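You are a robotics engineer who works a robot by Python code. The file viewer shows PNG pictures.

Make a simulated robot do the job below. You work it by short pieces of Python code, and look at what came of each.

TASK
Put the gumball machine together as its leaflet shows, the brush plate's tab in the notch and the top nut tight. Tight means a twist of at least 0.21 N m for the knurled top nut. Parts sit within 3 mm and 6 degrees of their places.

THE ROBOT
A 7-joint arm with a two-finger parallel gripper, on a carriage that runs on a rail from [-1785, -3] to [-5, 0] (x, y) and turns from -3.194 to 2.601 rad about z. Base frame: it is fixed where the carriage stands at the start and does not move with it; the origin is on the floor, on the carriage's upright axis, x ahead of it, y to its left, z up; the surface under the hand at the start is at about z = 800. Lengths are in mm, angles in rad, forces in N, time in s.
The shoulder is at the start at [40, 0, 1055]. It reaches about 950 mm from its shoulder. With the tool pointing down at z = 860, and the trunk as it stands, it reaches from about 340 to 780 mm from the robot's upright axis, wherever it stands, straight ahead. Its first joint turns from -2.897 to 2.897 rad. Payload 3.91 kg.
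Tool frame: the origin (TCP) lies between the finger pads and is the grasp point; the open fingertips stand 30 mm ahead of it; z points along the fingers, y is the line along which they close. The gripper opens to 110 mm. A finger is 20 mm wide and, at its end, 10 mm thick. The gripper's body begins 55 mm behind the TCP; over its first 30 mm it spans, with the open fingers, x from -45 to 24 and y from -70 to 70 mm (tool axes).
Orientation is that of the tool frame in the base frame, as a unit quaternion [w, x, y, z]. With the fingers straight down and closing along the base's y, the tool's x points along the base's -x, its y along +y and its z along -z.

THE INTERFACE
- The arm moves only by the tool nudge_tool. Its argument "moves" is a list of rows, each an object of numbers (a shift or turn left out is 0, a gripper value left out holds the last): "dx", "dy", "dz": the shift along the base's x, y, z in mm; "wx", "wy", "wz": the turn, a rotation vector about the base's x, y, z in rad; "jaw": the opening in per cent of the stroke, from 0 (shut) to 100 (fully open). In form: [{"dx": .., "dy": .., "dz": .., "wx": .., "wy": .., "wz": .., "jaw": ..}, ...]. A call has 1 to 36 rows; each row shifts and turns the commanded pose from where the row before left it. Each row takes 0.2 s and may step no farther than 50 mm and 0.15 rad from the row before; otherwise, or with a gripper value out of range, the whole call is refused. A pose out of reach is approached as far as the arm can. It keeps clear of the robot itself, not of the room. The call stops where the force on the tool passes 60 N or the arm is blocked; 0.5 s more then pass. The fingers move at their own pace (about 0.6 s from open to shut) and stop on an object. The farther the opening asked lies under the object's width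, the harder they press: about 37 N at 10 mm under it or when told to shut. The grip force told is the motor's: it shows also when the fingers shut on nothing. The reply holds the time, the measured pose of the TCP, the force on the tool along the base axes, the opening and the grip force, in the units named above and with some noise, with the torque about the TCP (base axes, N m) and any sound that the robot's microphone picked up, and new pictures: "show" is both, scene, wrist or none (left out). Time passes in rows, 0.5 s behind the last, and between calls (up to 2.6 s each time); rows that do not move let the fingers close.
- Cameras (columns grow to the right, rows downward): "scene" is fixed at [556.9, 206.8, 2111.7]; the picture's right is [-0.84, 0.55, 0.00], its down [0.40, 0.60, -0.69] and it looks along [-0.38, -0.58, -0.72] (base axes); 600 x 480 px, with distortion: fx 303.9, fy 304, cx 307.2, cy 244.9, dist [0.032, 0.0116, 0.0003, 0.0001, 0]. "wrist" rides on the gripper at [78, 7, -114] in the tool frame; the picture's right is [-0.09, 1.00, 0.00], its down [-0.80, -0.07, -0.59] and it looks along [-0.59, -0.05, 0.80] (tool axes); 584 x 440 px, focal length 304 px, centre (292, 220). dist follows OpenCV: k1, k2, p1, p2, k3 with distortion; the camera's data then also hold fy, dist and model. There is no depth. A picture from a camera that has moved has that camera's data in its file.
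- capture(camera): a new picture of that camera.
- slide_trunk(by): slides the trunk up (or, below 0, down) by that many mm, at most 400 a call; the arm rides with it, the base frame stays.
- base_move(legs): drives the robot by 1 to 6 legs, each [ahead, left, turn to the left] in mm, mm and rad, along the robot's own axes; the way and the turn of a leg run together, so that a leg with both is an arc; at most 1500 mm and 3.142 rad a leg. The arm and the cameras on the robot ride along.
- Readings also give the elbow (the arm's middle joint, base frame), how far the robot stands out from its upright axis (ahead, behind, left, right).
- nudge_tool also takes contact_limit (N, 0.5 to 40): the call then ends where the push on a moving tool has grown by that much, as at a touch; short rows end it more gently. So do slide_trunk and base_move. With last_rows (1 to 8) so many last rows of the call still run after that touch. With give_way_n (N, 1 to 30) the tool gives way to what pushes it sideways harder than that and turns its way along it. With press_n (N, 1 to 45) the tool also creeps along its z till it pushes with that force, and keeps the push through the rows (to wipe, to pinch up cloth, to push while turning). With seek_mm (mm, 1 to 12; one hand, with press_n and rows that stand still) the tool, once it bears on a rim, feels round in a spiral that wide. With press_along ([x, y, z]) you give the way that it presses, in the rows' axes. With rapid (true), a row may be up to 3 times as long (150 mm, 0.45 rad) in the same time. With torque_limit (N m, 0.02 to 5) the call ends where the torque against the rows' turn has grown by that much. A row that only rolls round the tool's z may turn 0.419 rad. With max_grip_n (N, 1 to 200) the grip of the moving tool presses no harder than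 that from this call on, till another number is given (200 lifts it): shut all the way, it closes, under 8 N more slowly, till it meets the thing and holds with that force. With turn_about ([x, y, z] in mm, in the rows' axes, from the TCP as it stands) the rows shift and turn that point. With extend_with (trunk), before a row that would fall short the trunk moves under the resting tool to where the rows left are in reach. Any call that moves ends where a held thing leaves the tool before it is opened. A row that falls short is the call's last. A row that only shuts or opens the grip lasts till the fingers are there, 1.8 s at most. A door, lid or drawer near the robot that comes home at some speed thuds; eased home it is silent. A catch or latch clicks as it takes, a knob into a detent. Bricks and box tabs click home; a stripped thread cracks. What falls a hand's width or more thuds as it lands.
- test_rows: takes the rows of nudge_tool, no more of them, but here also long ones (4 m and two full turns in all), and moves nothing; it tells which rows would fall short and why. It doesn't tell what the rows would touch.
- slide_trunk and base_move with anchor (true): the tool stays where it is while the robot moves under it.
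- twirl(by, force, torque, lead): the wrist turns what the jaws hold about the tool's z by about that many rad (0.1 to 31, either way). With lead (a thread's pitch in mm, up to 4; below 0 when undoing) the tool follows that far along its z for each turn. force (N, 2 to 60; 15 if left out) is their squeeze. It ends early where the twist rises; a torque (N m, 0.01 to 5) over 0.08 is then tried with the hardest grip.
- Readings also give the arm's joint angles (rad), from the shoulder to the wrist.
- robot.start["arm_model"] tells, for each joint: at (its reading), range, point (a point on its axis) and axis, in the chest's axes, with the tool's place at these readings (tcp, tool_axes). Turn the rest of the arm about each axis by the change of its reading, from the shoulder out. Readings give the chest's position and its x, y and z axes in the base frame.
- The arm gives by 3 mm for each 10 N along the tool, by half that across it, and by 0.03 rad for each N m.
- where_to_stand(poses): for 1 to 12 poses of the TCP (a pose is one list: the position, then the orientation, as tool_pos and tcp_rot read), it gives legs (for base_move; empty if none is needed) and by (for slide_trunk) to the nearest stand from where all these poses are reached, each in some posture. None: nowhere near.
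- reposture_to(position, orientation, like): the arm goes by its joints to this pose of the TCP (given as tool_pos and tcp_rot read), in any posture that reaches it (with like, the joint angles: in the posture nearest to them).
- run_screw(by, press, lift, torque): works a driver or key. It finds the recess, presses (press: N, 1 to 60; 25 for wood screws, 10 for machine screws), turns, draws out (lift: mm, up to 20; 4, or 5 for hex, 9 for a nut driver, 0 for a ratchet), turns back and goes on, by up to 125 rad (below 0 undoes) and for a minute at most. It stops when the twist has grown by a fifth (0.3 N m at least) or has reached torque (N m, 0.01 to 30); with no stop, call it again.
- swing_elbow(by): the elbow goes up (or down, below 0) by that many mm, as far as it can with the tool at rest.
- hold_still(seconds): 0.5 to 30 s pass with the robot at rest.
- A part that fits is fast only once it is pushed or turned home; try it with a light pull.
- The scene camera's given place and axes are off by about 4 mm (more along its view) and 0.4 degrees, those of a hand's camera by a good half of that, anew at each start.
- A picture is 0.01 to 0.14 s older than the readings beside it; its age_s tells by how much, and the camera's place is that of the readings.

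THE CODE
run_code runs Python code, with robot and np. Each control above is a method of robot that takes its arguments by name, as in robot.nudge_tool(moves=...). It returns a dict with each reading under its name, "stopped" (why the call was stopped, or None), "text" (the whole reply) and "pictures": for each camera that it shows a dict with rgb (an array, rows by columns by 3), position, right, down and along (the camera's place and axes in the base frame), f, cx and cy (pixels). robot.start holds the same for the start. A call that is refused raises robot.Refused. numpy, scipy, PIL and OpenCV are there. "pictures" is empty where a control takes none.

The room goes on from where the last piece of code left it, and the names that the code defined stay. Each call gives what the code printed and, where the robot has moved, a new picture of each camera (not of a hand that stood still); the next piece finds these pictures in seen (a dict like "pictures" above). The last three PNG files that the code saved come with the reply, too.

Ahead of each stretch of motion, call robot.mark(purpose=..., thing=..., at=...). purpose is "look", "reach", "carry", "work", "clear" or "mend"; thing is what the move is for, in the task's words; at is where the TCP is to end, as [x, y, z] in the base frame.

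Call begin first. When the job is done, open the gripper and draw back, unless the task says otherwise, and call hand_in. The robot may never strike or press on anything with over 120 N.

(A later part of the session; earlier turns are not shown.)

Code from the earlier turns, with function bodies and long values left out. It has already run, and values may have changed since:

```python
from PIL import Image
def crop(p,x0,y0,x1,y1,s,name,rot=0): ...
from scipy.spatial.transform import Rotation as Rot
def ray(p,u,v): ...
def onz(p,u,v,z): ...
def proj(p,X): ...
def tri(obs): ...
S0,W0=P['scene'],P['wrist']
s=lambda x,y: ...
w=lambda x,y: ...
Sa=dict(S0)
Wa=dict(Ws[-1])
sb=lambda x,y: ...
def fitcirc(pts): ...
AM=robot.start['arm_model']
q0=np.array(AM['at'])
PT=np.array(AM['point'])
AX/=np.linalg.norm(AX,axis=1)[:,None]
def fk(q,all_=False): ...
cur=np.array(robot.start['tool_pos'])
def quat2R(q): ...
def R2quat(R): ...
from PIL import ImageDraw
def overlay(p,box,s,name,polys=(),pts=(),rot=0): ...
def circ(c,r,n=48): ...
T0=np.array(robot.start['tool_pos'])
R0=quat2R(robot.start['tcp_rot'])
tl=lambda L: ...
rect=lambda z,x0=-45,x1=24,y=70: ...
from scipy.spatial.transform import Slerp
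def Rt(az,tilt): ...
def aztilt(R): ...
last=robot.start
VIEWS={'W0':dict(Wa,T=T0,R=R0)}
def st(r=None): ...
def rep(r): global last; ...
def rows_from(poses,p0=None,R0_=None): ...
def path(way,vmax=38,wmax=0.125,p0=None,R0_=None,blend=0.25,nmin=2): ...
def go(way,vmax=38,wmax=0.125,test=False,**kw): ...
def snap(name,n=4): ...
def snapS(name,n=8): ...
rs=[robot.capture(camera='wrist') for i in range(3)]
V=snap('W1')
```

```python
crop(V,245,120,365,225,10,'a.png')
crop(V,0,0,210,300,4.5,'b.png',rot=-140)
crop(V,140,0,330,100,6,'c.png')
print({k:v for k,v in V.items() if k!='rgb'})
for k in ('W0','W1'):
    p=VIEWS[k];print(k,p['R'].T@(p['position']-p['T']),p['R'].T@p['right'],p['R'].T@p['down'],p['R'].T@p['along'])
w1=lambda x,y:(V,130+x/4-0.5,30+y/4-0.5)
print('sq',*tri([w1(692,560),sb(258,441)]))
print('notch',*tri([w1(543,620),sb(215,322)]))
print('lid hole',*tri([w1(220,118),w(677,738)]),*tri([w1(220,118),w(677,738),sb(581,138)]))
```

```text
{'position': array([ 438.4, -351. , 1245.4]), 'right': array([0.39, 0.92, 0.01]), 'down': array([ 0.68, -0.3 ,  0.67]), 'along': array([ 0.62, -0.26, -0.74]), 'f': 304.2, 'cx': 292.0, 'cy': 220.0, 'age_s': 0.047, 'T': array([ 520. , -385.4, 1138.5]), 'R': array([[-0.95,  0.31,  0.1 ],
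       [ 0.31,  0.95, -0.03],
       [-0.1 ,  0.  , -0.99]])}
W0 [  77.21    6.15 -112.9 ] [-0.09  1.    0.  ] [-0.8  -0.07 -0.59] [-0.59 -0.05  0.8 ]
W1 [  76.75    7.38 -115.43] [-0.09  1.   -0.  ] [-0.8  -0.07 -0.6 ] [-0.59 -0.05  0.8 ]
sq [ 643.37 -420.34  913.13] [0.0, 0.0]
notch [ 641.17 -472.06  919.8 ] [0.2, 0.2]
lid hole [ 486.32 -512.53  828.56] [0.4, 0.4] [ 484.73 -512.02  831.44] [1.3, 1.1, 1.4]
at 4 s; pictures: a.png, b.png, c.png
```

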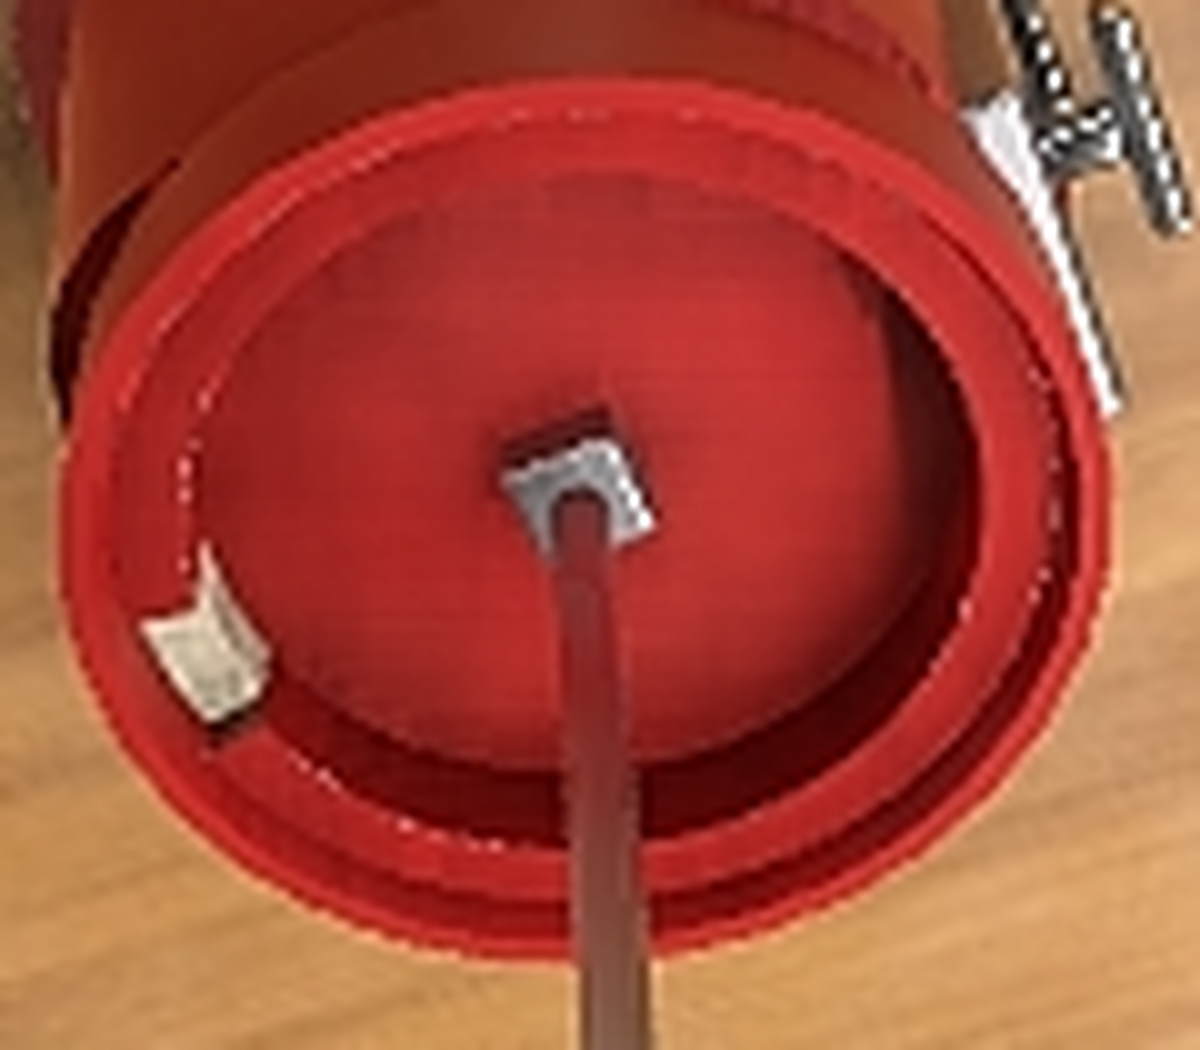

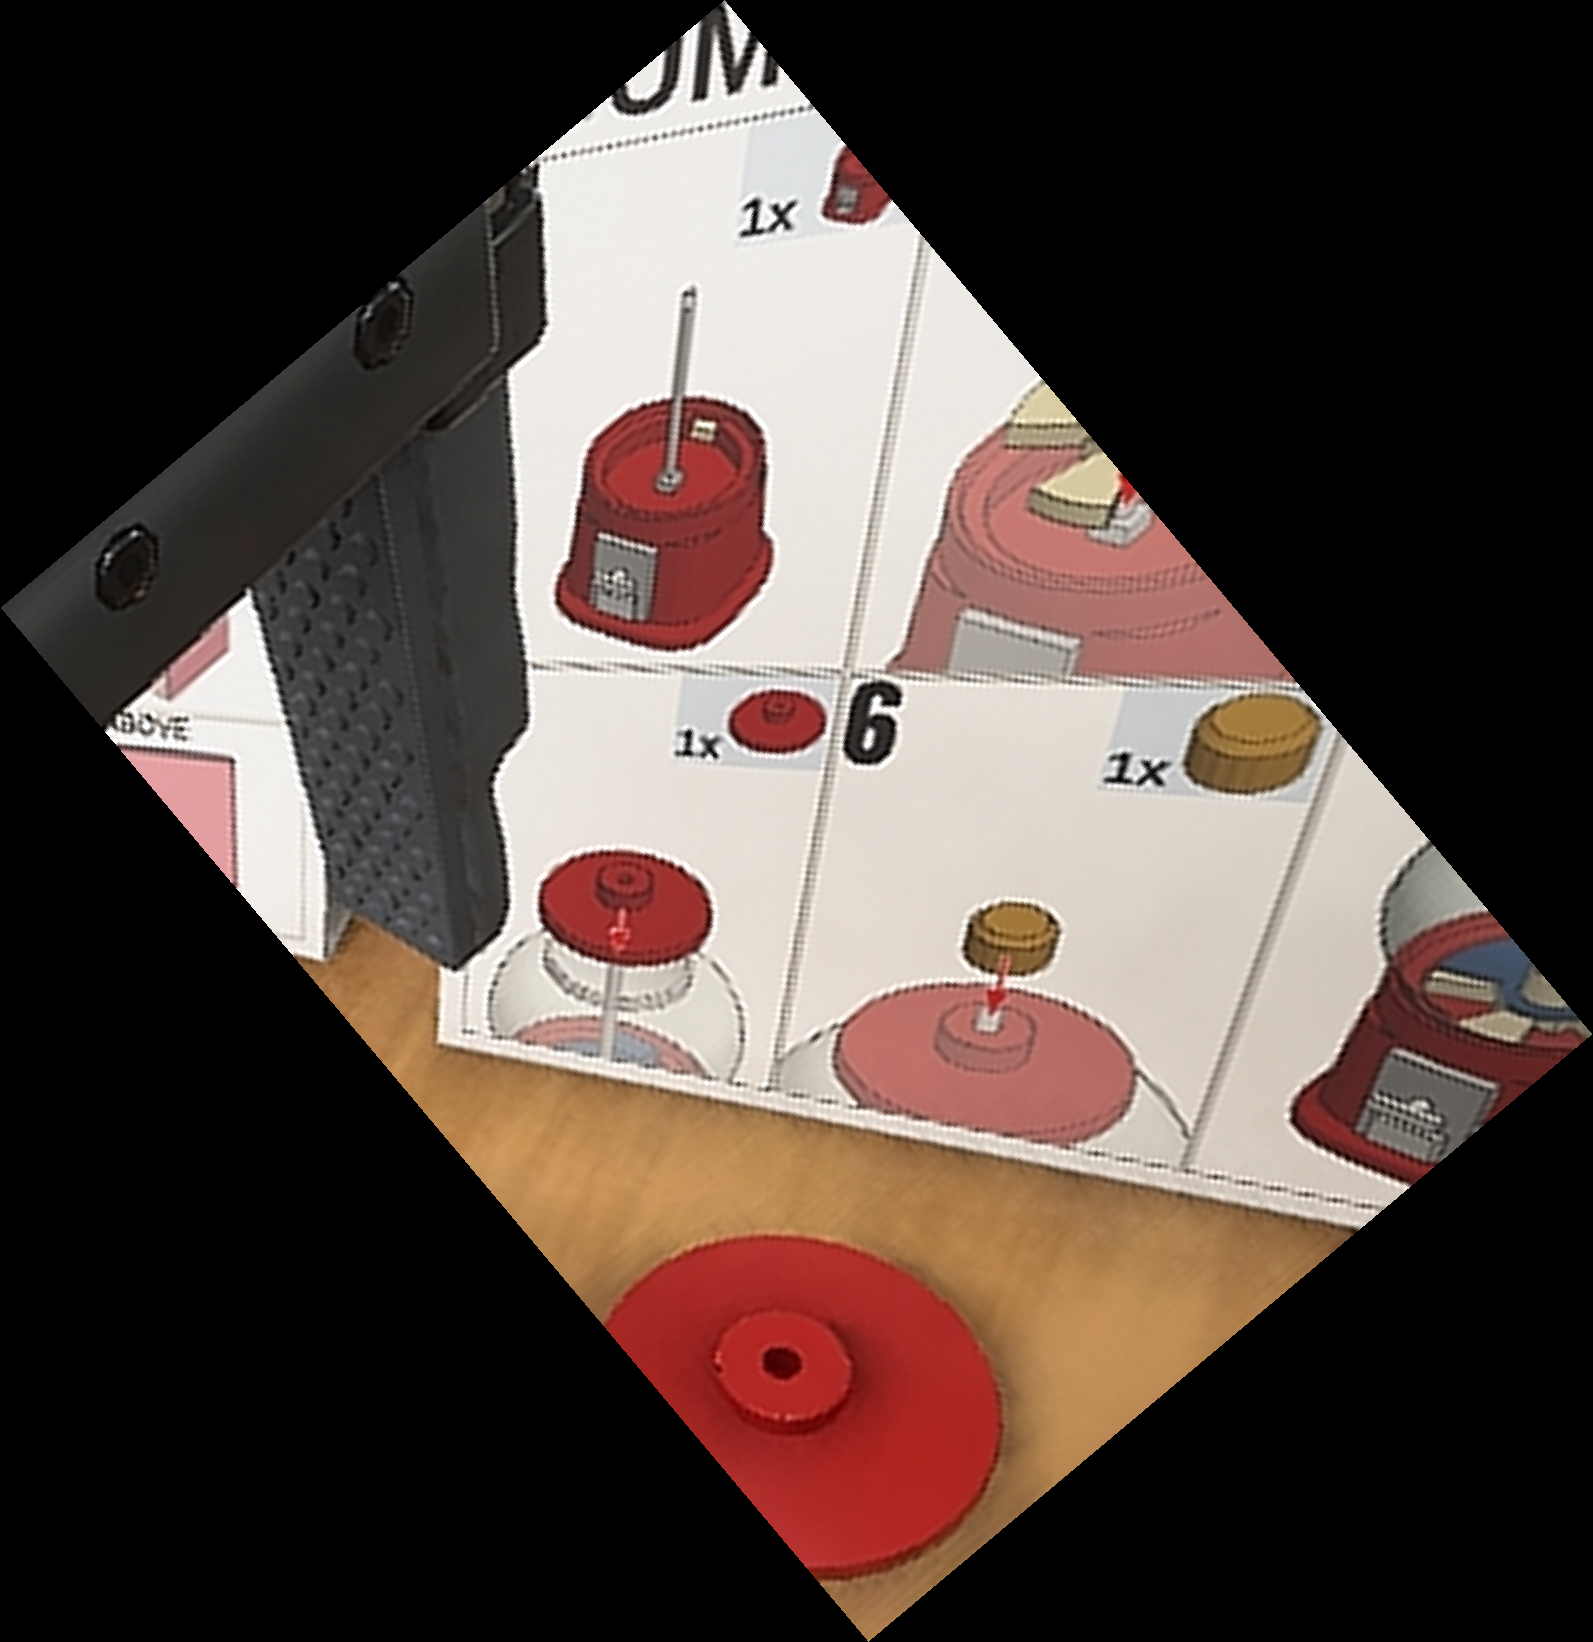

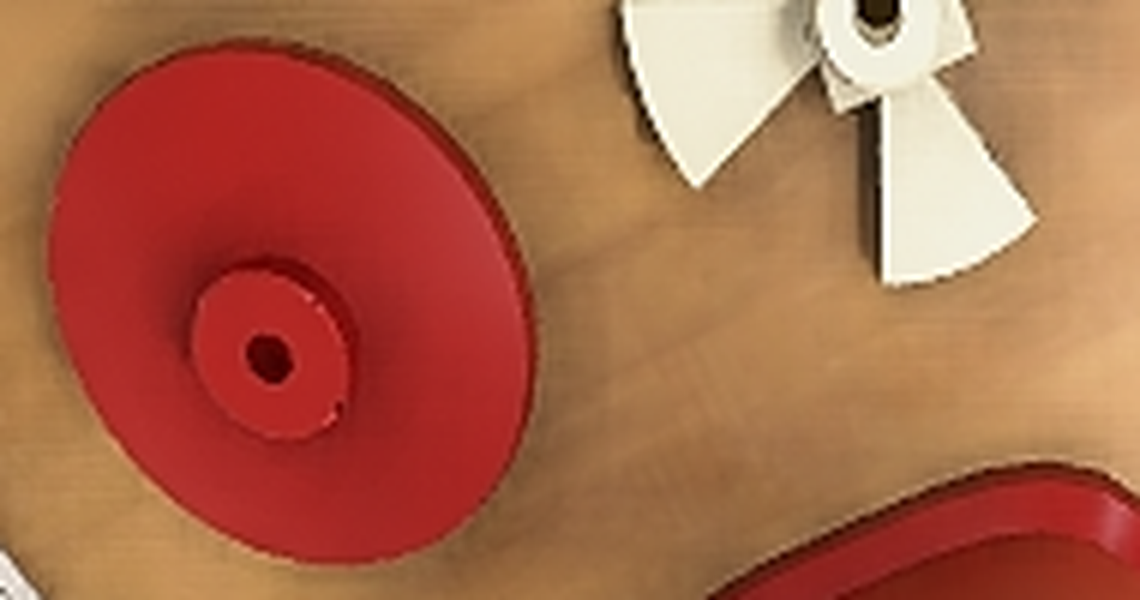

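```python
Rm=np.mean([VIEWS[k]['R'].T@np.c_[VIEWS[k]['right'],VIEWS[k]['down'],VIEWS[k]['along']] for k in ('W0','W1')],0)
u_,_,vt_=np.linalg.svd(Rm);Rm=u_@vt_;print(np.array2string(Rm,precision=4))
for k in ('W0','W1'):
    p=VIEWS[k];print(np.array2string(p['R'].T@np.c_[p['right'],p['down'],p['along']],precision=4))
Mm=np.array([77.5,6.9,-114.1])
def toolpose(p):
    C=np.c_[p['right'],p['down'],p['along']];u_,_,vt_=np.linalg.svd(C);C=u_@vt_
    R=C@Rm.T;return np.array(p['position'])-R@Mm,R
za=lambda x,y:(V,245+x/10-0.5,120+y/10-0.5)
sq=[onz(*za(*q),913) for q in [(500,475),(612,435),(657,523),(548,562)]];sq=np.array(sq);print(sq,sq.mean(0))
for i in range(4):
    d=sq[(i+1)%4]-sq[i];print(np.linalg.norm(d),np.degrees(np.arctan2(d[1],d[0])))
for z in (920,925,930,935):
    print(z,'rim',fitcirc([onz(*za(*q),z) for q in [(620,78),(1113,500),(560,963),(60,530),(250,215),(970,220),(960,810),(200,830)]]),'well',fitcirc([onz(*za(*q),z) for q in [(620,170),(982,480),(540,848),(187,470),(310,270),(860,255),(870,735),(320,775)]]))
for z in (900,905,910): print(z,'floor',fitcirc([onz(*za(*q),z) for q in [(560,765),(340,710),(760,720),(860,620),(905,480)]]))
nt=np.array([onz(*za(*q),919) for q in [(140,625),(200,600),(265,690),(212,725)]]);print(nt,nt.mean(0),np.degrees(np.arctan2(*(nt.mean(0)-sq.mean(0))[1::-1])))
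print('foot',[onz(*w1(*q),795) for q in [(530,270),(600,235),(690,195)]])
# wheel, plate, nut from the start picture
zb=lambda x,y:(VIEWS['W0'],265+x/7-0.5,105+y/7-0.5)
zc=lambda x,y:(V,140+x/6-0.5,0+y/6-0.5)
print('vane',tri([zb(237,1025),zc(883,283)]),tri([zb(367,1020),zc(1037,220)]),tri([zb(115,942),zc(697,188)]))
print('hub',tri([zb(303,943),zc(878,12)]))
for n,L,z in [('vanes',[(225,718),(371,714),(498,820),(492,930),(367,1020),(237,1025),(115,942),(104,835)],807),
              ('block top',[(758,303),(848,290),(852,412),(768,427)],822),('block bot',[(737,263),(828,252)],799),('tab',[(862,265),(908,260),(910,327),(868,333)],799),('corners',[(562,130),(612,551)],799)]:
    print(n,np.array([onz(*zb(*q),z) for q in L]))
print('hole',fitcirc([onz(*zb(*q),799) for q in [(640,285),(693,335),(615,407),(558,358),(580,308),(670,385)]]))
print('outer',fitcirc([onz(*zb(*q),799) for q in [(562,130),(660,112),(790,160),(855,250),(780,485),(700,535),(612,551)]]))
print('nut',fitcirc([onz(*zb(*q),813) for q in [(296,137),(355,195),(295,252),(236,195)]]))
```

```text
[[-0.0866 -0.8012 -0.5921]
 [ 0.9962 -0.0696 -0.0516]
 [ 0.0001 -0.5943  0.8042]]
[[-0.0853 -0.8019 -0.5913]
 [ 0.9964 -0.0683 -0.0509]
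 [ 0.0004 -0.5935  0.8048]]
[[-0.0879 -0.8005 -0.5928]
 [ 0.9961 -0.0708 -0.0522]
 [-0.0002 -0.5951  0.8036]]
[[ 635.93 -428.39  913.  ]
 [ 636.12 -413.11  913.  ]
 [ 650.71 -412.57  913.  ]
 [ 650.67 -427.79  913.  ]] [ 643.36 -420.47  913.  ]
15.284650470088755 89.28922888674855
14.599391291317435 2.1301793037146686
15.21847885021469 -90.12734121335556
14.757602011068647 -177.63998726156126
920 rim (array([ 649.81, -422.5 ]), np.float64(66.48), 0.86) well (array([ 644.73, -420.95]), np.float64(50.82), 0.24)
925 rim (array([ 646.57, -421.4 ]), np.float64(65.46), 0.85) well (array([ 641.56, -419.88]), np.float64(50.04), 0.24)
930 rim (array([ 643.32, -420.3 ]), np.float64(64.44), 0.84) well (array([ 638.39, -418.8 ]), np.float64(49.26), 0.23)
935 rim (array([ 640.07, -419.2 ]), np.float64(63.42), 0.82) well (array([ 635.22, -417.73]), np.float64(48.47), 0.23)
900 floor (array([ 650.55, -425.28]), np.float64(45.9), 0.69)
905 floor (array([ 647.48, -424.2 ]), np.float64(45.24), 0.68)
910 floor (array([ 644.41, -423.12]), np.float64(44.57), 0.67)
[[ 634.74 -478.88  919.  ]
 [ 634.33 -469.95  919.  ]
 [ 650.68 -468.52  919.  ]
 [ 653.08 -477.55  919.  ]] [ 643.21 -473.73  919.  ] -90.15927861381942
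foot [array([ 576.77, -453.13,  795.  ]), array([ 575.6 , -424.42,  795.  ]), array([ 575.71, -389.64,  795.  ])]
vane (array([ 528.33, -391.64,  807.58]), [0.7, 0.7]) (array([ 530.61, -357.71,  806.28]), [0.2, 0.2]) (array([ 496.97, -419.8 ,  808.67]), [0.6, 0.6])
hub (array([ 482.13, -372.58,  831.41]), [0.3, 0.3])
vanes [[ 433.25 -386.63  807.  ]
 [ 435.08 -352.9   807.  ]
 [ 468.33 -323.71  807.  ]
 [ 502.54 -325.28  807.  ]
 [ 529.94 -357.5   807.  ]
 [ 528.75 -391.01  807.  ]
 [ 498.24 -419.36  807.  ]
 [ 464.59 -418.35  807.  ]]
block top [[ 334.63 -274.38  822.  ]
 [ 333.45 -257.08  822.  ]
 [ 359.84 -253.81  822.  ]
 [ 361.72 -270.5   822.  ]]
block bot [[ 335.81 -273.7   799.  ]
 [ 335.06 -255.35  799.  ]]
tab [[ 338.48 -248.16  799.  ]
 [ 338.22 -238.89  799.  ]
 [ 353.05 -236.84  799.  ]
 [ 353.64 -245.44  799.  ]]
corners [[ 305.14 -309.84  799.  ]
 [ 401.31 -297.24  799.  ]]
hole (array([ 352.38, -295.88]), np.float64(13.82), 0.21)
outer (array([ 352.59, -295.93]), np.float64(49.33), 0.37)
nut (array([ 308.54, -363.2 ]), np.float64(11.5), 0.05)
at 4 s; pictures: none, as the robot has not moved
```

```python
camT=dict(position=Mm,right=Rm[:,0],down=Rm[:,1],along=Rm[:,2],f=304.2,cx=292.0,cy=220.0,rgb=V['rgb'])
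def fing(w_,sg): 
    y=sg*w_/2
    return np.array([[10,y,-20],[10,y,30],[-10,y,30],[-10,y,-20]]),np.array([[10,y,30],[10,y+sg*10,30],[10,y+sg*10,10]])
pl=[(a,'lime') for sg in (-1,1) for a in fing(110,sg)]
overlay(camT,(140,160,210,250),11,'a.png',polys=pl)
overlay(camT,(380,140,450,230),11,'b.png',polys=pl)
print(toolpose(V),aztilt(toolpose(V)[1]))
```

```text
(array([ 520.79, -385.24, 1139.99]), array([[-0.94,  0.31,  0.1 ],
       [ 0.31,  0.95, -0.03],
       [-0.1 ,  0.  , -0.99]])) (np.float64(-18.17), np.float64(5.98), np.float64(0.03))
at 4 s; pictures: a.png, b.png
```

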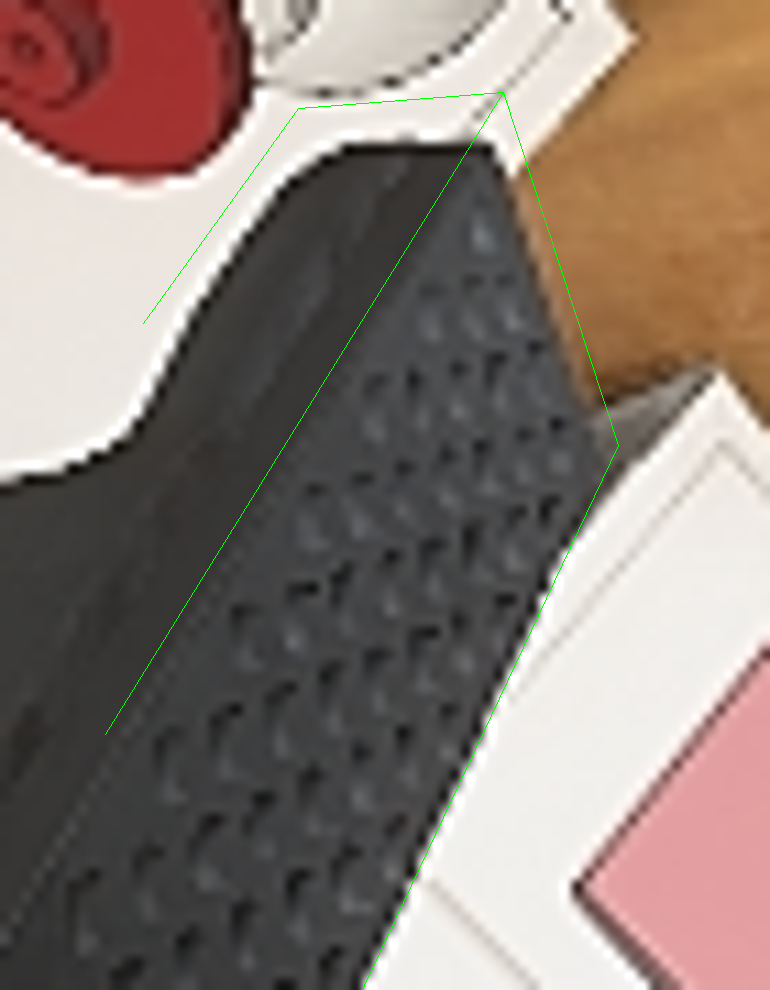

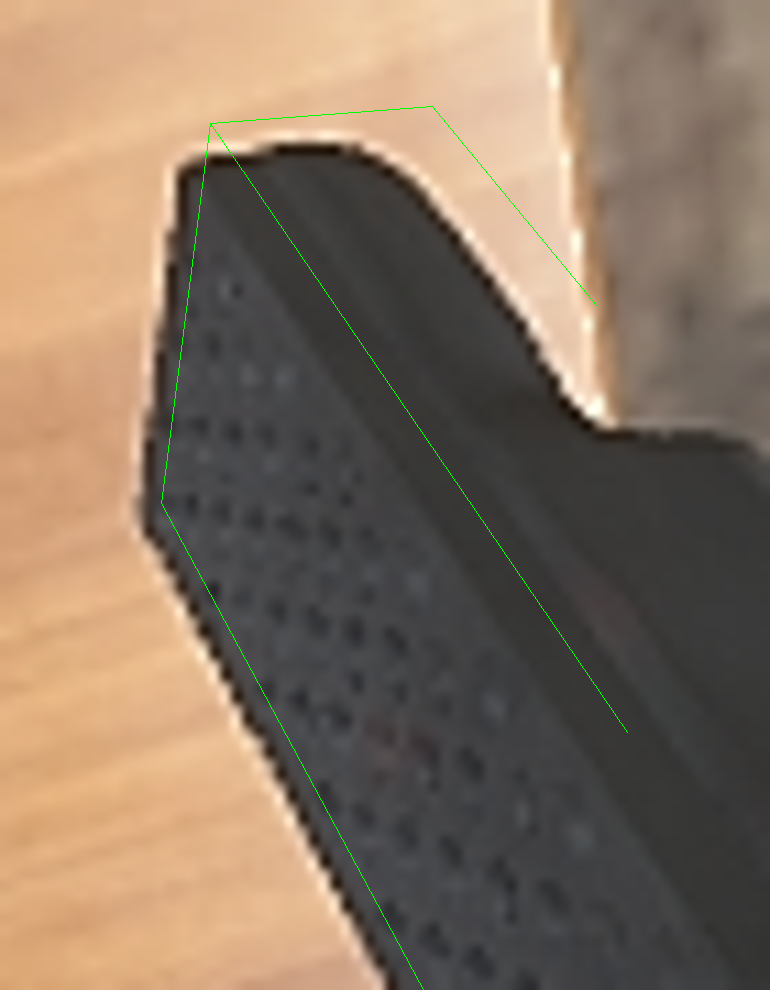

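```python
CUR=[*toolpose(V)]
def st(r=None):
    return CUR[0].copy(),CUR[1].copy()
def rep(r):
    global last; last=r
    p=robot.capture(camera='wrist')['pictures']['wrist']
    CUR[0],CUR[1]=toolpose(p)
    print('stopped:',r['stopped'],'| t',r['t'],'pos',CUR[0],'(read',r['tool_pos'],') az/tilt/roll',np.array(aztilt(CUR[1])),'F',r['wrist_force'],'M',r['ft_torque'],'w',r['grip_width'],'gf',r['gripper_force'],'q',r['joint angles'],'trunk',r['trunk travel left (down, up)'])
    OFF.append(CUR[1].T@(np.array(r['tool_pos'])-CUR[0]))
    return r
OFF=[]
def snap(name,n=4):
    rs=[robot.capture(camera='wrist') for i in range(n)]
    p=dict(rs[-1]['pictures']['wrist']);p['rgb']=np.mean([r['pictures']['wrist']['rgb'].astype(float) for r in rs],0).round().astype(np.uint8)
    p['T'],p['R']=toolpose(p)
    VIEWS[name]=p;return p
for k in ('W0','W1'): VIEWS[k]['T'],VIEWS[k]['R']=toolpose(VIEWS[k])
Rg=Rt(-18,25);G=np.array([643.4,-420.4,1045])+Rg[:,1]*1.0
robot.mark(purpose='reach',thing='base (by its rod)',at=list(G-12*Rg[:,2]))
go([(G-62*Rg[:,2],Rg,50)],vmax=32)
V=snap('W2')
overlay(V,(220,0,380,260),4,'a.png',polys=[(np.array([[643.4,-420.4,913],[643.4,-420.4,1080]]),'lime'),(circ([643.4,-420.4,930],64.5),'lime'),(circ([643.4,-420.4,1080],4),'lime')])
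```

```text
stopped: None | t 5.3 pos [ 618.53 -414.07 1102.71] (read [618.9, -413.9, 1101.8] ) az/tilt/roll [-18.1   25.27  -0.1 ] F [0.3, -0.2, 0.4] M [-0.02, 0.0, -0.01] w 54.3 gf 0.0 q [0.66, 0.74, -0.002, 1.246, 0.213, 0.75, -0.475] trunk [-588.0, 2.0]
at 5 s; pictures: scene, wrist, a.png
```

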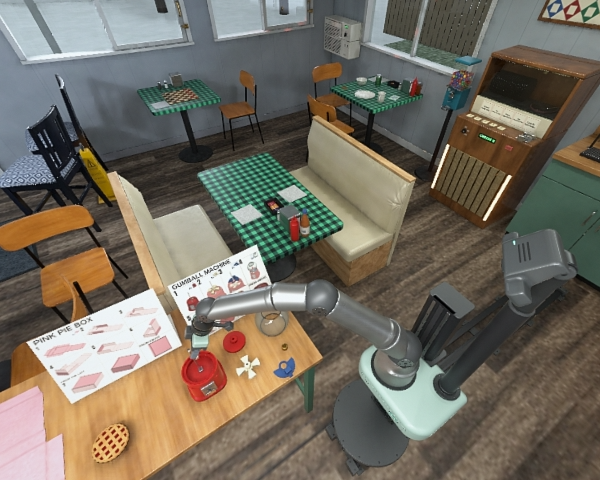

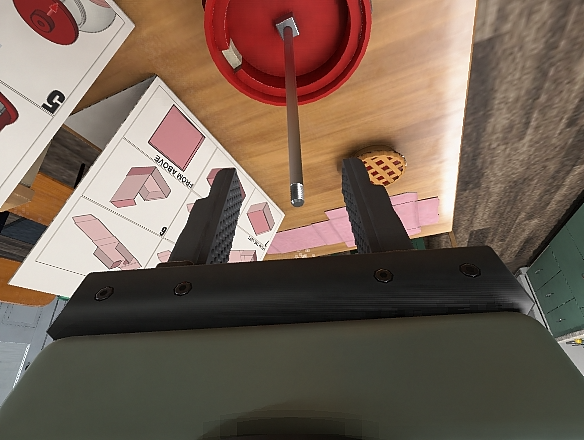

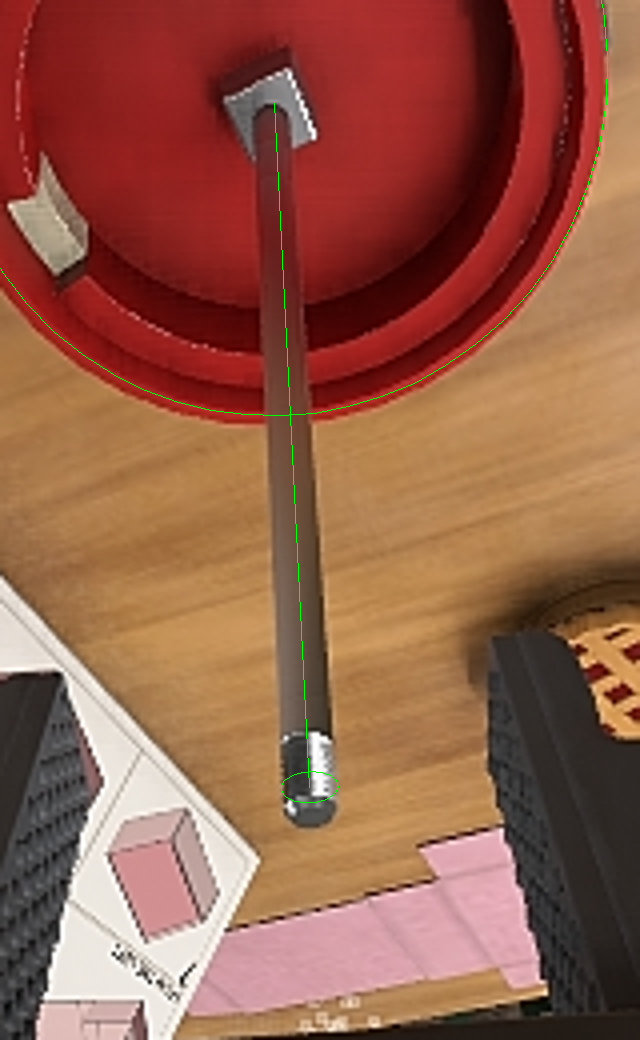

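```python
G=np.array([643.4,-420.4,1045])+Rg[:,1]*0.8
ps=path([(G-12*Rg[:,2],Rg,25)],vmax=18)
rows=rows_from(ps)
r=rep(robot.nudge_tool(moves=rows))
V=snap('W3')
overlay(V,(220,0,380,270),4,'a.png',polys=[(np.array([[643.4,-420.4,913],[643.4,-420.4,1080]]),'lime'),(circ([643.4,-420.4,930],64.5),'lime')])
print(G-12*Rg[:,2], CUR[1].T@(np.array([643.4,-420.4,1045])-CUR[0]))
```

```text
stopped: None | t 6.7 pos [ 638.42 -416.75 1055.12] (read [638.7, -415.3, 1055.3] ) az/tilt/roll [-17.99  24.61   0.12] F [-0.2, 0.5, -0.2] M [-0.03, 0.0, 0.0] w 27.7 gf 0.1 q [0.644, 0.843, 0.0, 1.19, 0.211, 0.712, -0.464] trunk [-588.0, 2.0]
[ 638.82 -418.07 1055.88] [-1.11 -1.95 11.64]
at 7 s; pictures: scene, wrist, a.png
```

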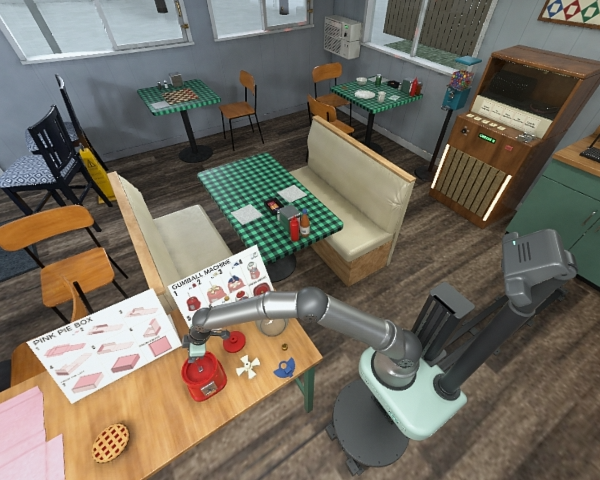

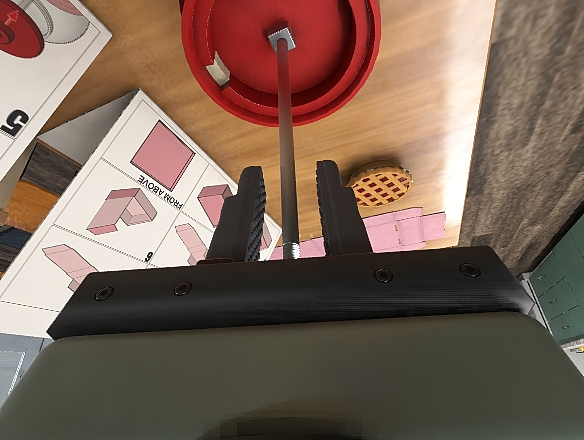

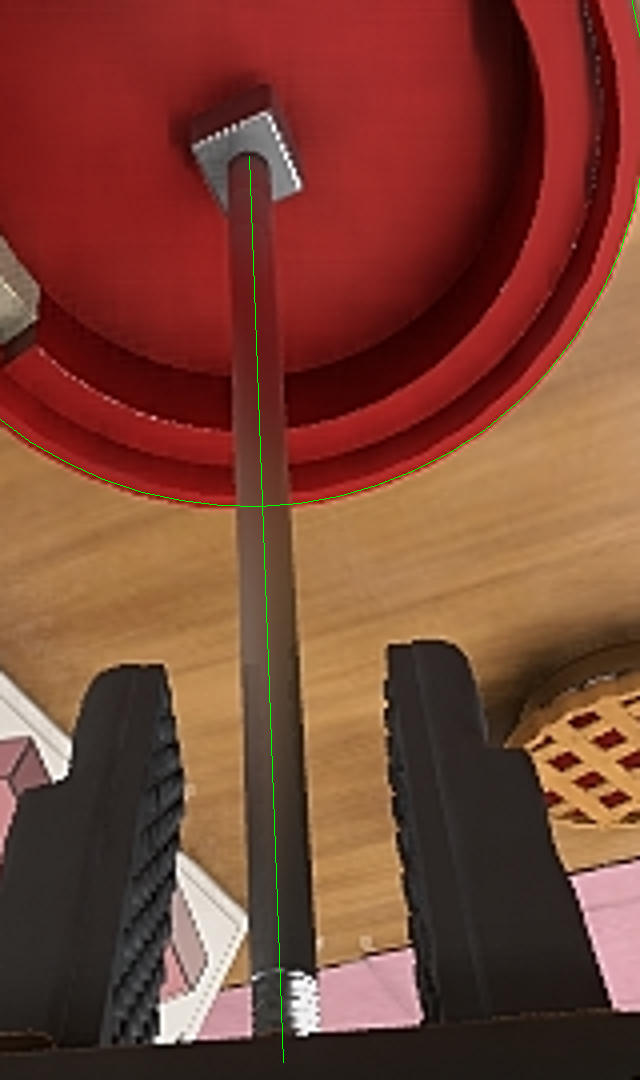

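```python
d=-0.9*Rg[:,1]
r=rep(robot.nudge_tool(moves=[dict(dx=d[0],dy=d[1],dz=d[2],jaw=10),dict(jaw=0),dict()]))
print(np.array(aztilt(quat2R(r['tcp_rot']))))
V=snap('W4')
robot.mark(purpose='carry',thing='base',at=[622,-374,1056])
r=rep(robot.nudge_tool(moves=[dict(dz=4),dict(dz=4),dict(dz=4),dict(),dict(),dict()],contact_limit=32))
print(r['text'])
V=snap('W5')
```

```text
stopped: None | t 7.6 pos [ 636.87 -417.21 1056.12] (read [637.9, -416.9, 1054.7] ) az/tilt/roll [-17.78  24.8    0.05] F [-0.9, -0.1, -0.3] M [-0.24, -0.03, 0.03] w 7.9 gf 37.0 q [0.648, 0.843, 0.002, 1.19, 0.211, 0.712, -0.471] trunk [-588.0, 2.0]
[-17.79  24.67   0.  ]
stopped: None | t 9.1 pos [ 639.82 -418.52 1058.17] (read [640.1, -417.7, 1057.7] ) az/tilt/roll [-17.68  24.15   0.18] F [0.2, 0.8, -23.4] M [0.1, 0.13, 0.02] w 7.9 gf 36.7 q [0.646, 0.841, -0.002, 1.176, 0.208, 0.733, -0.466] trunk [-588.0, 2.0]
t: 9.1
tool_pos: [640.1, -417.7, 1057.7]
tcp_rot: [0.206, 0.151, 0.966, -0.031]
wrist_force: [0.2, 0.8, -23.4]
mean force: [-0.1, 0.05, -23.44]
ft_torque: [0.1, 0.13, 0.02]
grip_width: 7.9
gripper_force: 36.7
joint angles: [0.646, 0.841, -0.002, 1.176, 0.208, 0.733, -0.466]
elbow: [285.3, -184.2, 1367.6]
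joints allow a turn about the tool's z of: [3.84, -3.142]
trunk travel left (down, up): [-588.0, 2.0]
robot x, y, heading: [4.0, 1.1, -0.001]
stands out: [664.0, 1995.0, 219.0, 471.0]
chest position: [-0.2, -1.0, 1142.7]
chest axes: [[1.0, 0.0, -0.0013], [0.0, 1.0, 0.0008], [0.0013, -0.0008, 1.0]]
at 9 s; pictures: scene, wrist
```

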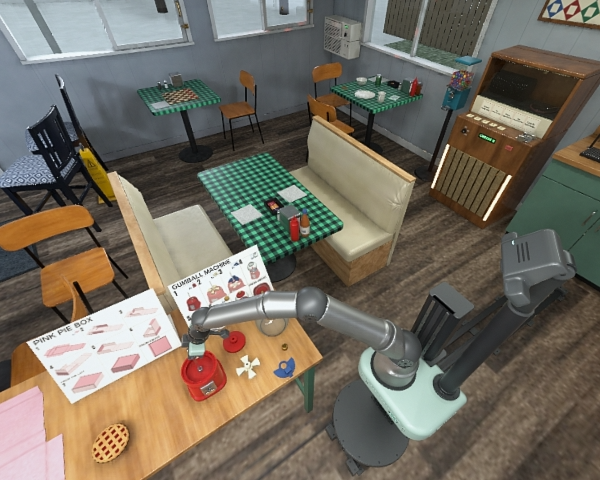

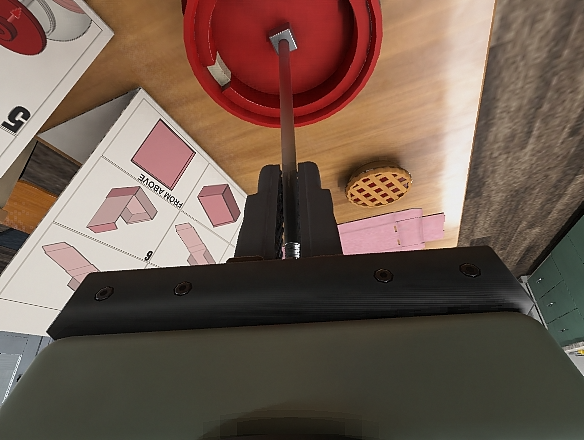

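```python
p0,R0c=st()
Rz=lambda a:Rot.from_euler('z',a,degrees=True).as_matrix()
off=R0c@np.array([0,0,12.])
ps=[(p0+[0,0,3],R0c),(p0+[0,0,6],R0c)]
n=10
for i in range(1,n+1):
    f=0.5-0.5*np.cos(np.pi*i/n);f=0.5*(f+i/n)
    Rk=Rz(-22*f)
    ps.append((p0+off+np.array([-18.5*f,42.4*f,6])-Rk@off,Rk@R0c))
r=rep(robot.nudge_tool(moves=rows_from(ps),contact_limit=8))
V=snap('W6')
```

```text
stopped: None | t 12.8 pos [ 620.46 -373.62 1071.49] (read [621.5, -372.0, 1072.7] ) az/tilt/roll [-39.52  24.58  -0.05] F [0.3, 0.0, -23.7] M [0.15, 0.15, 0.04] w 7.9 gf 37.3 q [0.4, 0.714, -0.241, 1.398, 0.168, 0.621, 0.024] trunk [-588.0, 2.0]
at 13 s; pictures: scene, wrist
```

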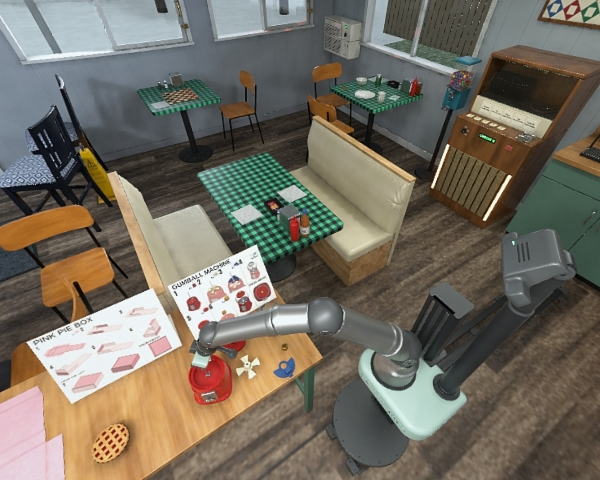

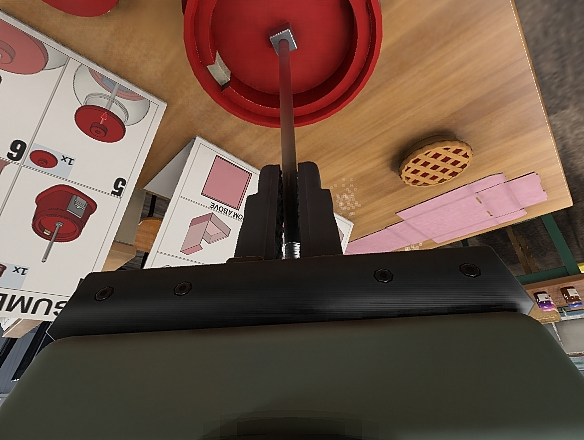

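```python
rows=[dict(dx=0.6,dy=-0.8,dz=-4),dict(dx=0.6,dy=-0.8,dz=-5),dict(dz=-4),dict(dz=-2.5),dict(dz=-2),dict(dz=-1.5),dict(dz=-1.5),dict(dz=-1.5),dict(dz=-1.5),dict(dz=-1.5),dict(dz=-1.5),dict(dz=-1.5)]
r=rep(robot.nudge_tool(moves=rows,contact_limit=18))
print(r['text'])
```

```text
stopped: stopped in row 12: the force on the tool changed by as much as was asked; the commanded pose now lies on the row's line, as far along as the tool got | t 15.9 pos [ 621.15 -375.22 1055.54] (read [622.4, -374.0, 1057.1] ) az/tilt/roll [-39.53  25.09  -0.14] F [0.7, -1.5, -18.6] M [-0.05, -0.04, -0.09] w 7.9 gf 37.3 q [0.403, 0.737, -0.236, 1.41, 0.171, 0.579, 0.021] trunk [-588.0, 2.0]
t: 15.9
tool_pos: [622.4, -374.0, 1057.1]
tcp_rot: [0.203, 0.33, 0.919, -0.074]
wrist_force: [0.7, -1.5, -18.6]
ft_torque: [-0.05, -0.04, -0.09]
grip_width: 7.9
gripper_force: 37.3
joint angles: [0.403, 0.737, -0.236, 1.41, 0.171, 0.579, 0.021]
elbow: [297.5, -119.2, 1399.4]
joints allow a turn about the tool's z of: [3.491, -3.84]
trunk travel left (down, up): [-588.0, 2.0]
robot x, y, heading: [3.9, 1.1, -0.001]
stands out: [656.0, 1995.0, 219.0, 417.0]
chest position: [-0.5, -1.0, 1142.6]
chest axes: [[1.0, 0.0, -0.0011], [0.0, 1.0, 0.0008], [0.0011, -0.0008, 1.0]]
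stopped in row 12: the force on the tool changed by as much as was asked; the commanded pose now lies on the row's line, as far along as the tool got
at 16 s; pictures: scene, wrist
```

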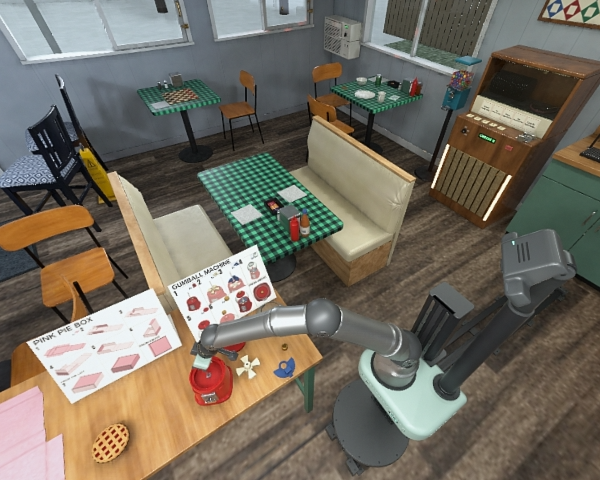

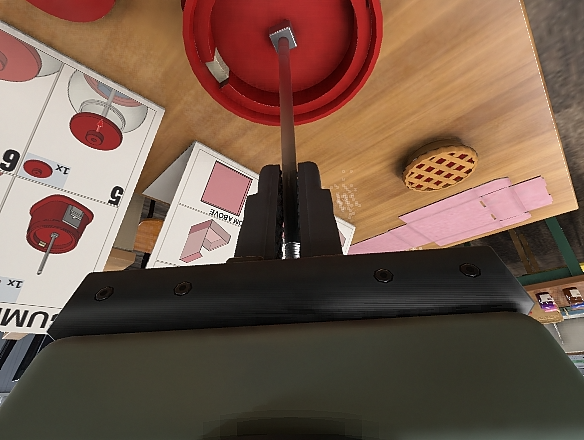

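```python
V=snap('W7')
r=rep(robot.nudge_tool(moves=[dict(dz=-3),dict(dz=-3),dict(),dict()]))
V=snap('W8')
print(np.array(OFF),np.mean(OFF,0))
```

```text
stopped: None | t 16.8 pos [ 621.18 -376.14 1054.76] (read [620.9, -376.4, 1055.6] ) az/tilt/roll [-39.58  25.    -0.04] F [-0.8, -3.9, -7.7] M [0.22, 0.18, -0.02] w 7.9 gf 37.2 q [0.41, 0.74, -0.232, 1.407, 0.175, 0.581, 0.017] trunk [-588.0, 2.0]
[[ 0.12  0.28  0.95]
 [ 0.1   1.47 -0.24]
 [-0.2   0.61  1.66]
 [ 0.17  0.86  0.43]
 [-0.3   1.91 -1.19]
 [-0.84  1.74 -1.34]
 [-0.31 -0.38 -0.78]] [-0.18  0.93 -0.07]
at 17 s; pictures: scene, wrist
```

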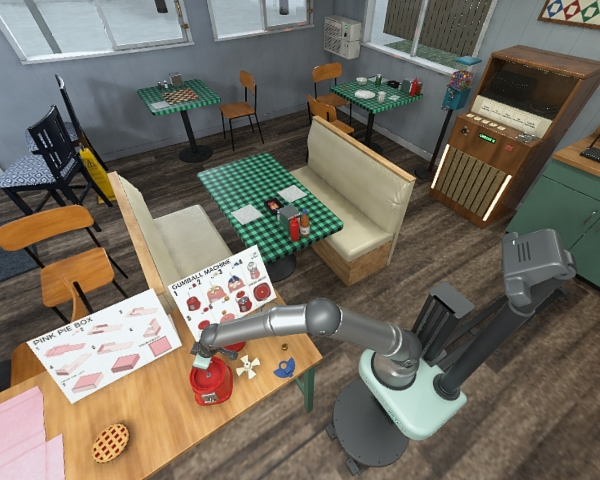

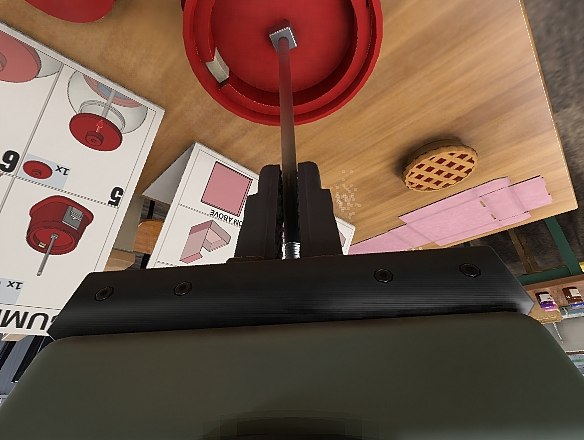

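```python
Mm=np.array([77.7,6.2,-114.0])
def fuse(r,p):
    Tc,Rc=toolpose(p)
    return 0.5*(Tc+np.array(r['tool_pos'])),Rot.from_matrix(np.array([Rc,quat2R(r['tcp_rot'])])).mean().as_matrix()
MEAS=[None,None];LOG=[]
def rep(r,rows=None,gain=0.4):
    global last; last=r
    p=robot.capture(camera='wrist')['pictures']['wrist']
    Tm,Rme=fuse(r,p);MEAS[0],MEAS[1]=Tm,Rme
    if rows is not None and not r['stopped']:
        T,R=st()
        for a in rows:
            T=T+[a.get('dx',0),a.get('dy',0),a.get('dz',0)];R=Rot.from_rotvec([a.get('wx',0),a.get('wy',0),a.get('wz',0)]).as_matrix()@R
        e=Tm-T;ew=Rot.from_matrix(Rme@R.T).as_rotvec()
        print('meas-cmd',e,np.degrees(ew))
        CUR[0]=T+gain*e;CUR[1]=Rot.from_rotvec(gain*ew).as_matrix()@R
    else: CUR[0],CUR[1]=Tm,Rme
    LOG.append((r['t'],r['tool_pos'],r['tcp_rot'],toolpose(p),r['joint angles']))
    print('stopped:',r['stopped'],'| t',r['t'],'est',CUR[0],'meas',Tm,'az/tilt/roll',np.array(aztilt(Rme)),'F',r['wrist_force'],r.get('mean force'),'M',r['ft_torque'],'w',r['grip_width'],'gf',r['gripper_force'],'q',r['joint angles'],'trunk',r['trunk travel left (down, up)'])
    for l in r['text'].split('\n'):
        if any(k in l for k in ('sound','heard','click','thud','crack')): print(l)
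    return r
def run(rows,gain=0.4,**kw): return rep(robot.nudge_tool(moves=rows,**kw),rows,gain)
def go(way,vmax=38,wmax=0.125,test=False,pre=(),post=(),gain=0.4,**kw):
    rows=list(pre)+rows_from(path(way,vmax,wmax))+list(post)
    if test: print(len(rows),robot.test_rows(moves=rows)['text']);return
    return run(rows,gain,**kw)
def snap(name,n=4):
    rs=[robot.capture(camera='wrist') for i in range(n)]
    p=dict(rs[-1]['pictures']['wrist']);p['rgb']=np.mean([r['pictures']['wrist']['rgb'].astype(float) for r in rs],0).round().astype(np.uint8)
    p['T'],p['R']=MEAS[0].copy(),MEAS[1].copy();p['Te'],p['Re']=st()
    VIEWS[name]=p;return p
CUR[0],CUR[1]=np.array([621.3,-375.6,1053.0]),Rt(-39.55,25)
Tn=CUR[0]-58*CUR[1][:,2]
robot.mark(purpose='clear',thing='base',at=list(Tn))
go([(Tn,CUR[1],45)],vmax=22,pre=[dict(jaw=30)],gain=0.8)
V=snap('W9')
overlay(V,(190,0,390,230),5,'a.png')
Sb=snapS('S1');crop(Sb,175,325,305,415,10,'b.png')
```

```text
meas-cmd [ 0.32  1.44 -5.89] [0.24 0.24 0.01]
stopped: None | t 19.9 est [ 602.66 -358.84 1100.85] meas [ 602.72 -358.55 1099.67] az/tilt/roll [-39.54  24.66   0.03] F [0.1, 1.6, 0.8] None M [0.0, -0.02, 0.02] w 49.7 gf 0.1 q [0.38, 0.63, -0.251, 1.471, 0.154, 0.632, 0.031] trunk [-588.0, 2.0]
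at 20 s; pictures: scene, wrist, a.png, b.png
```

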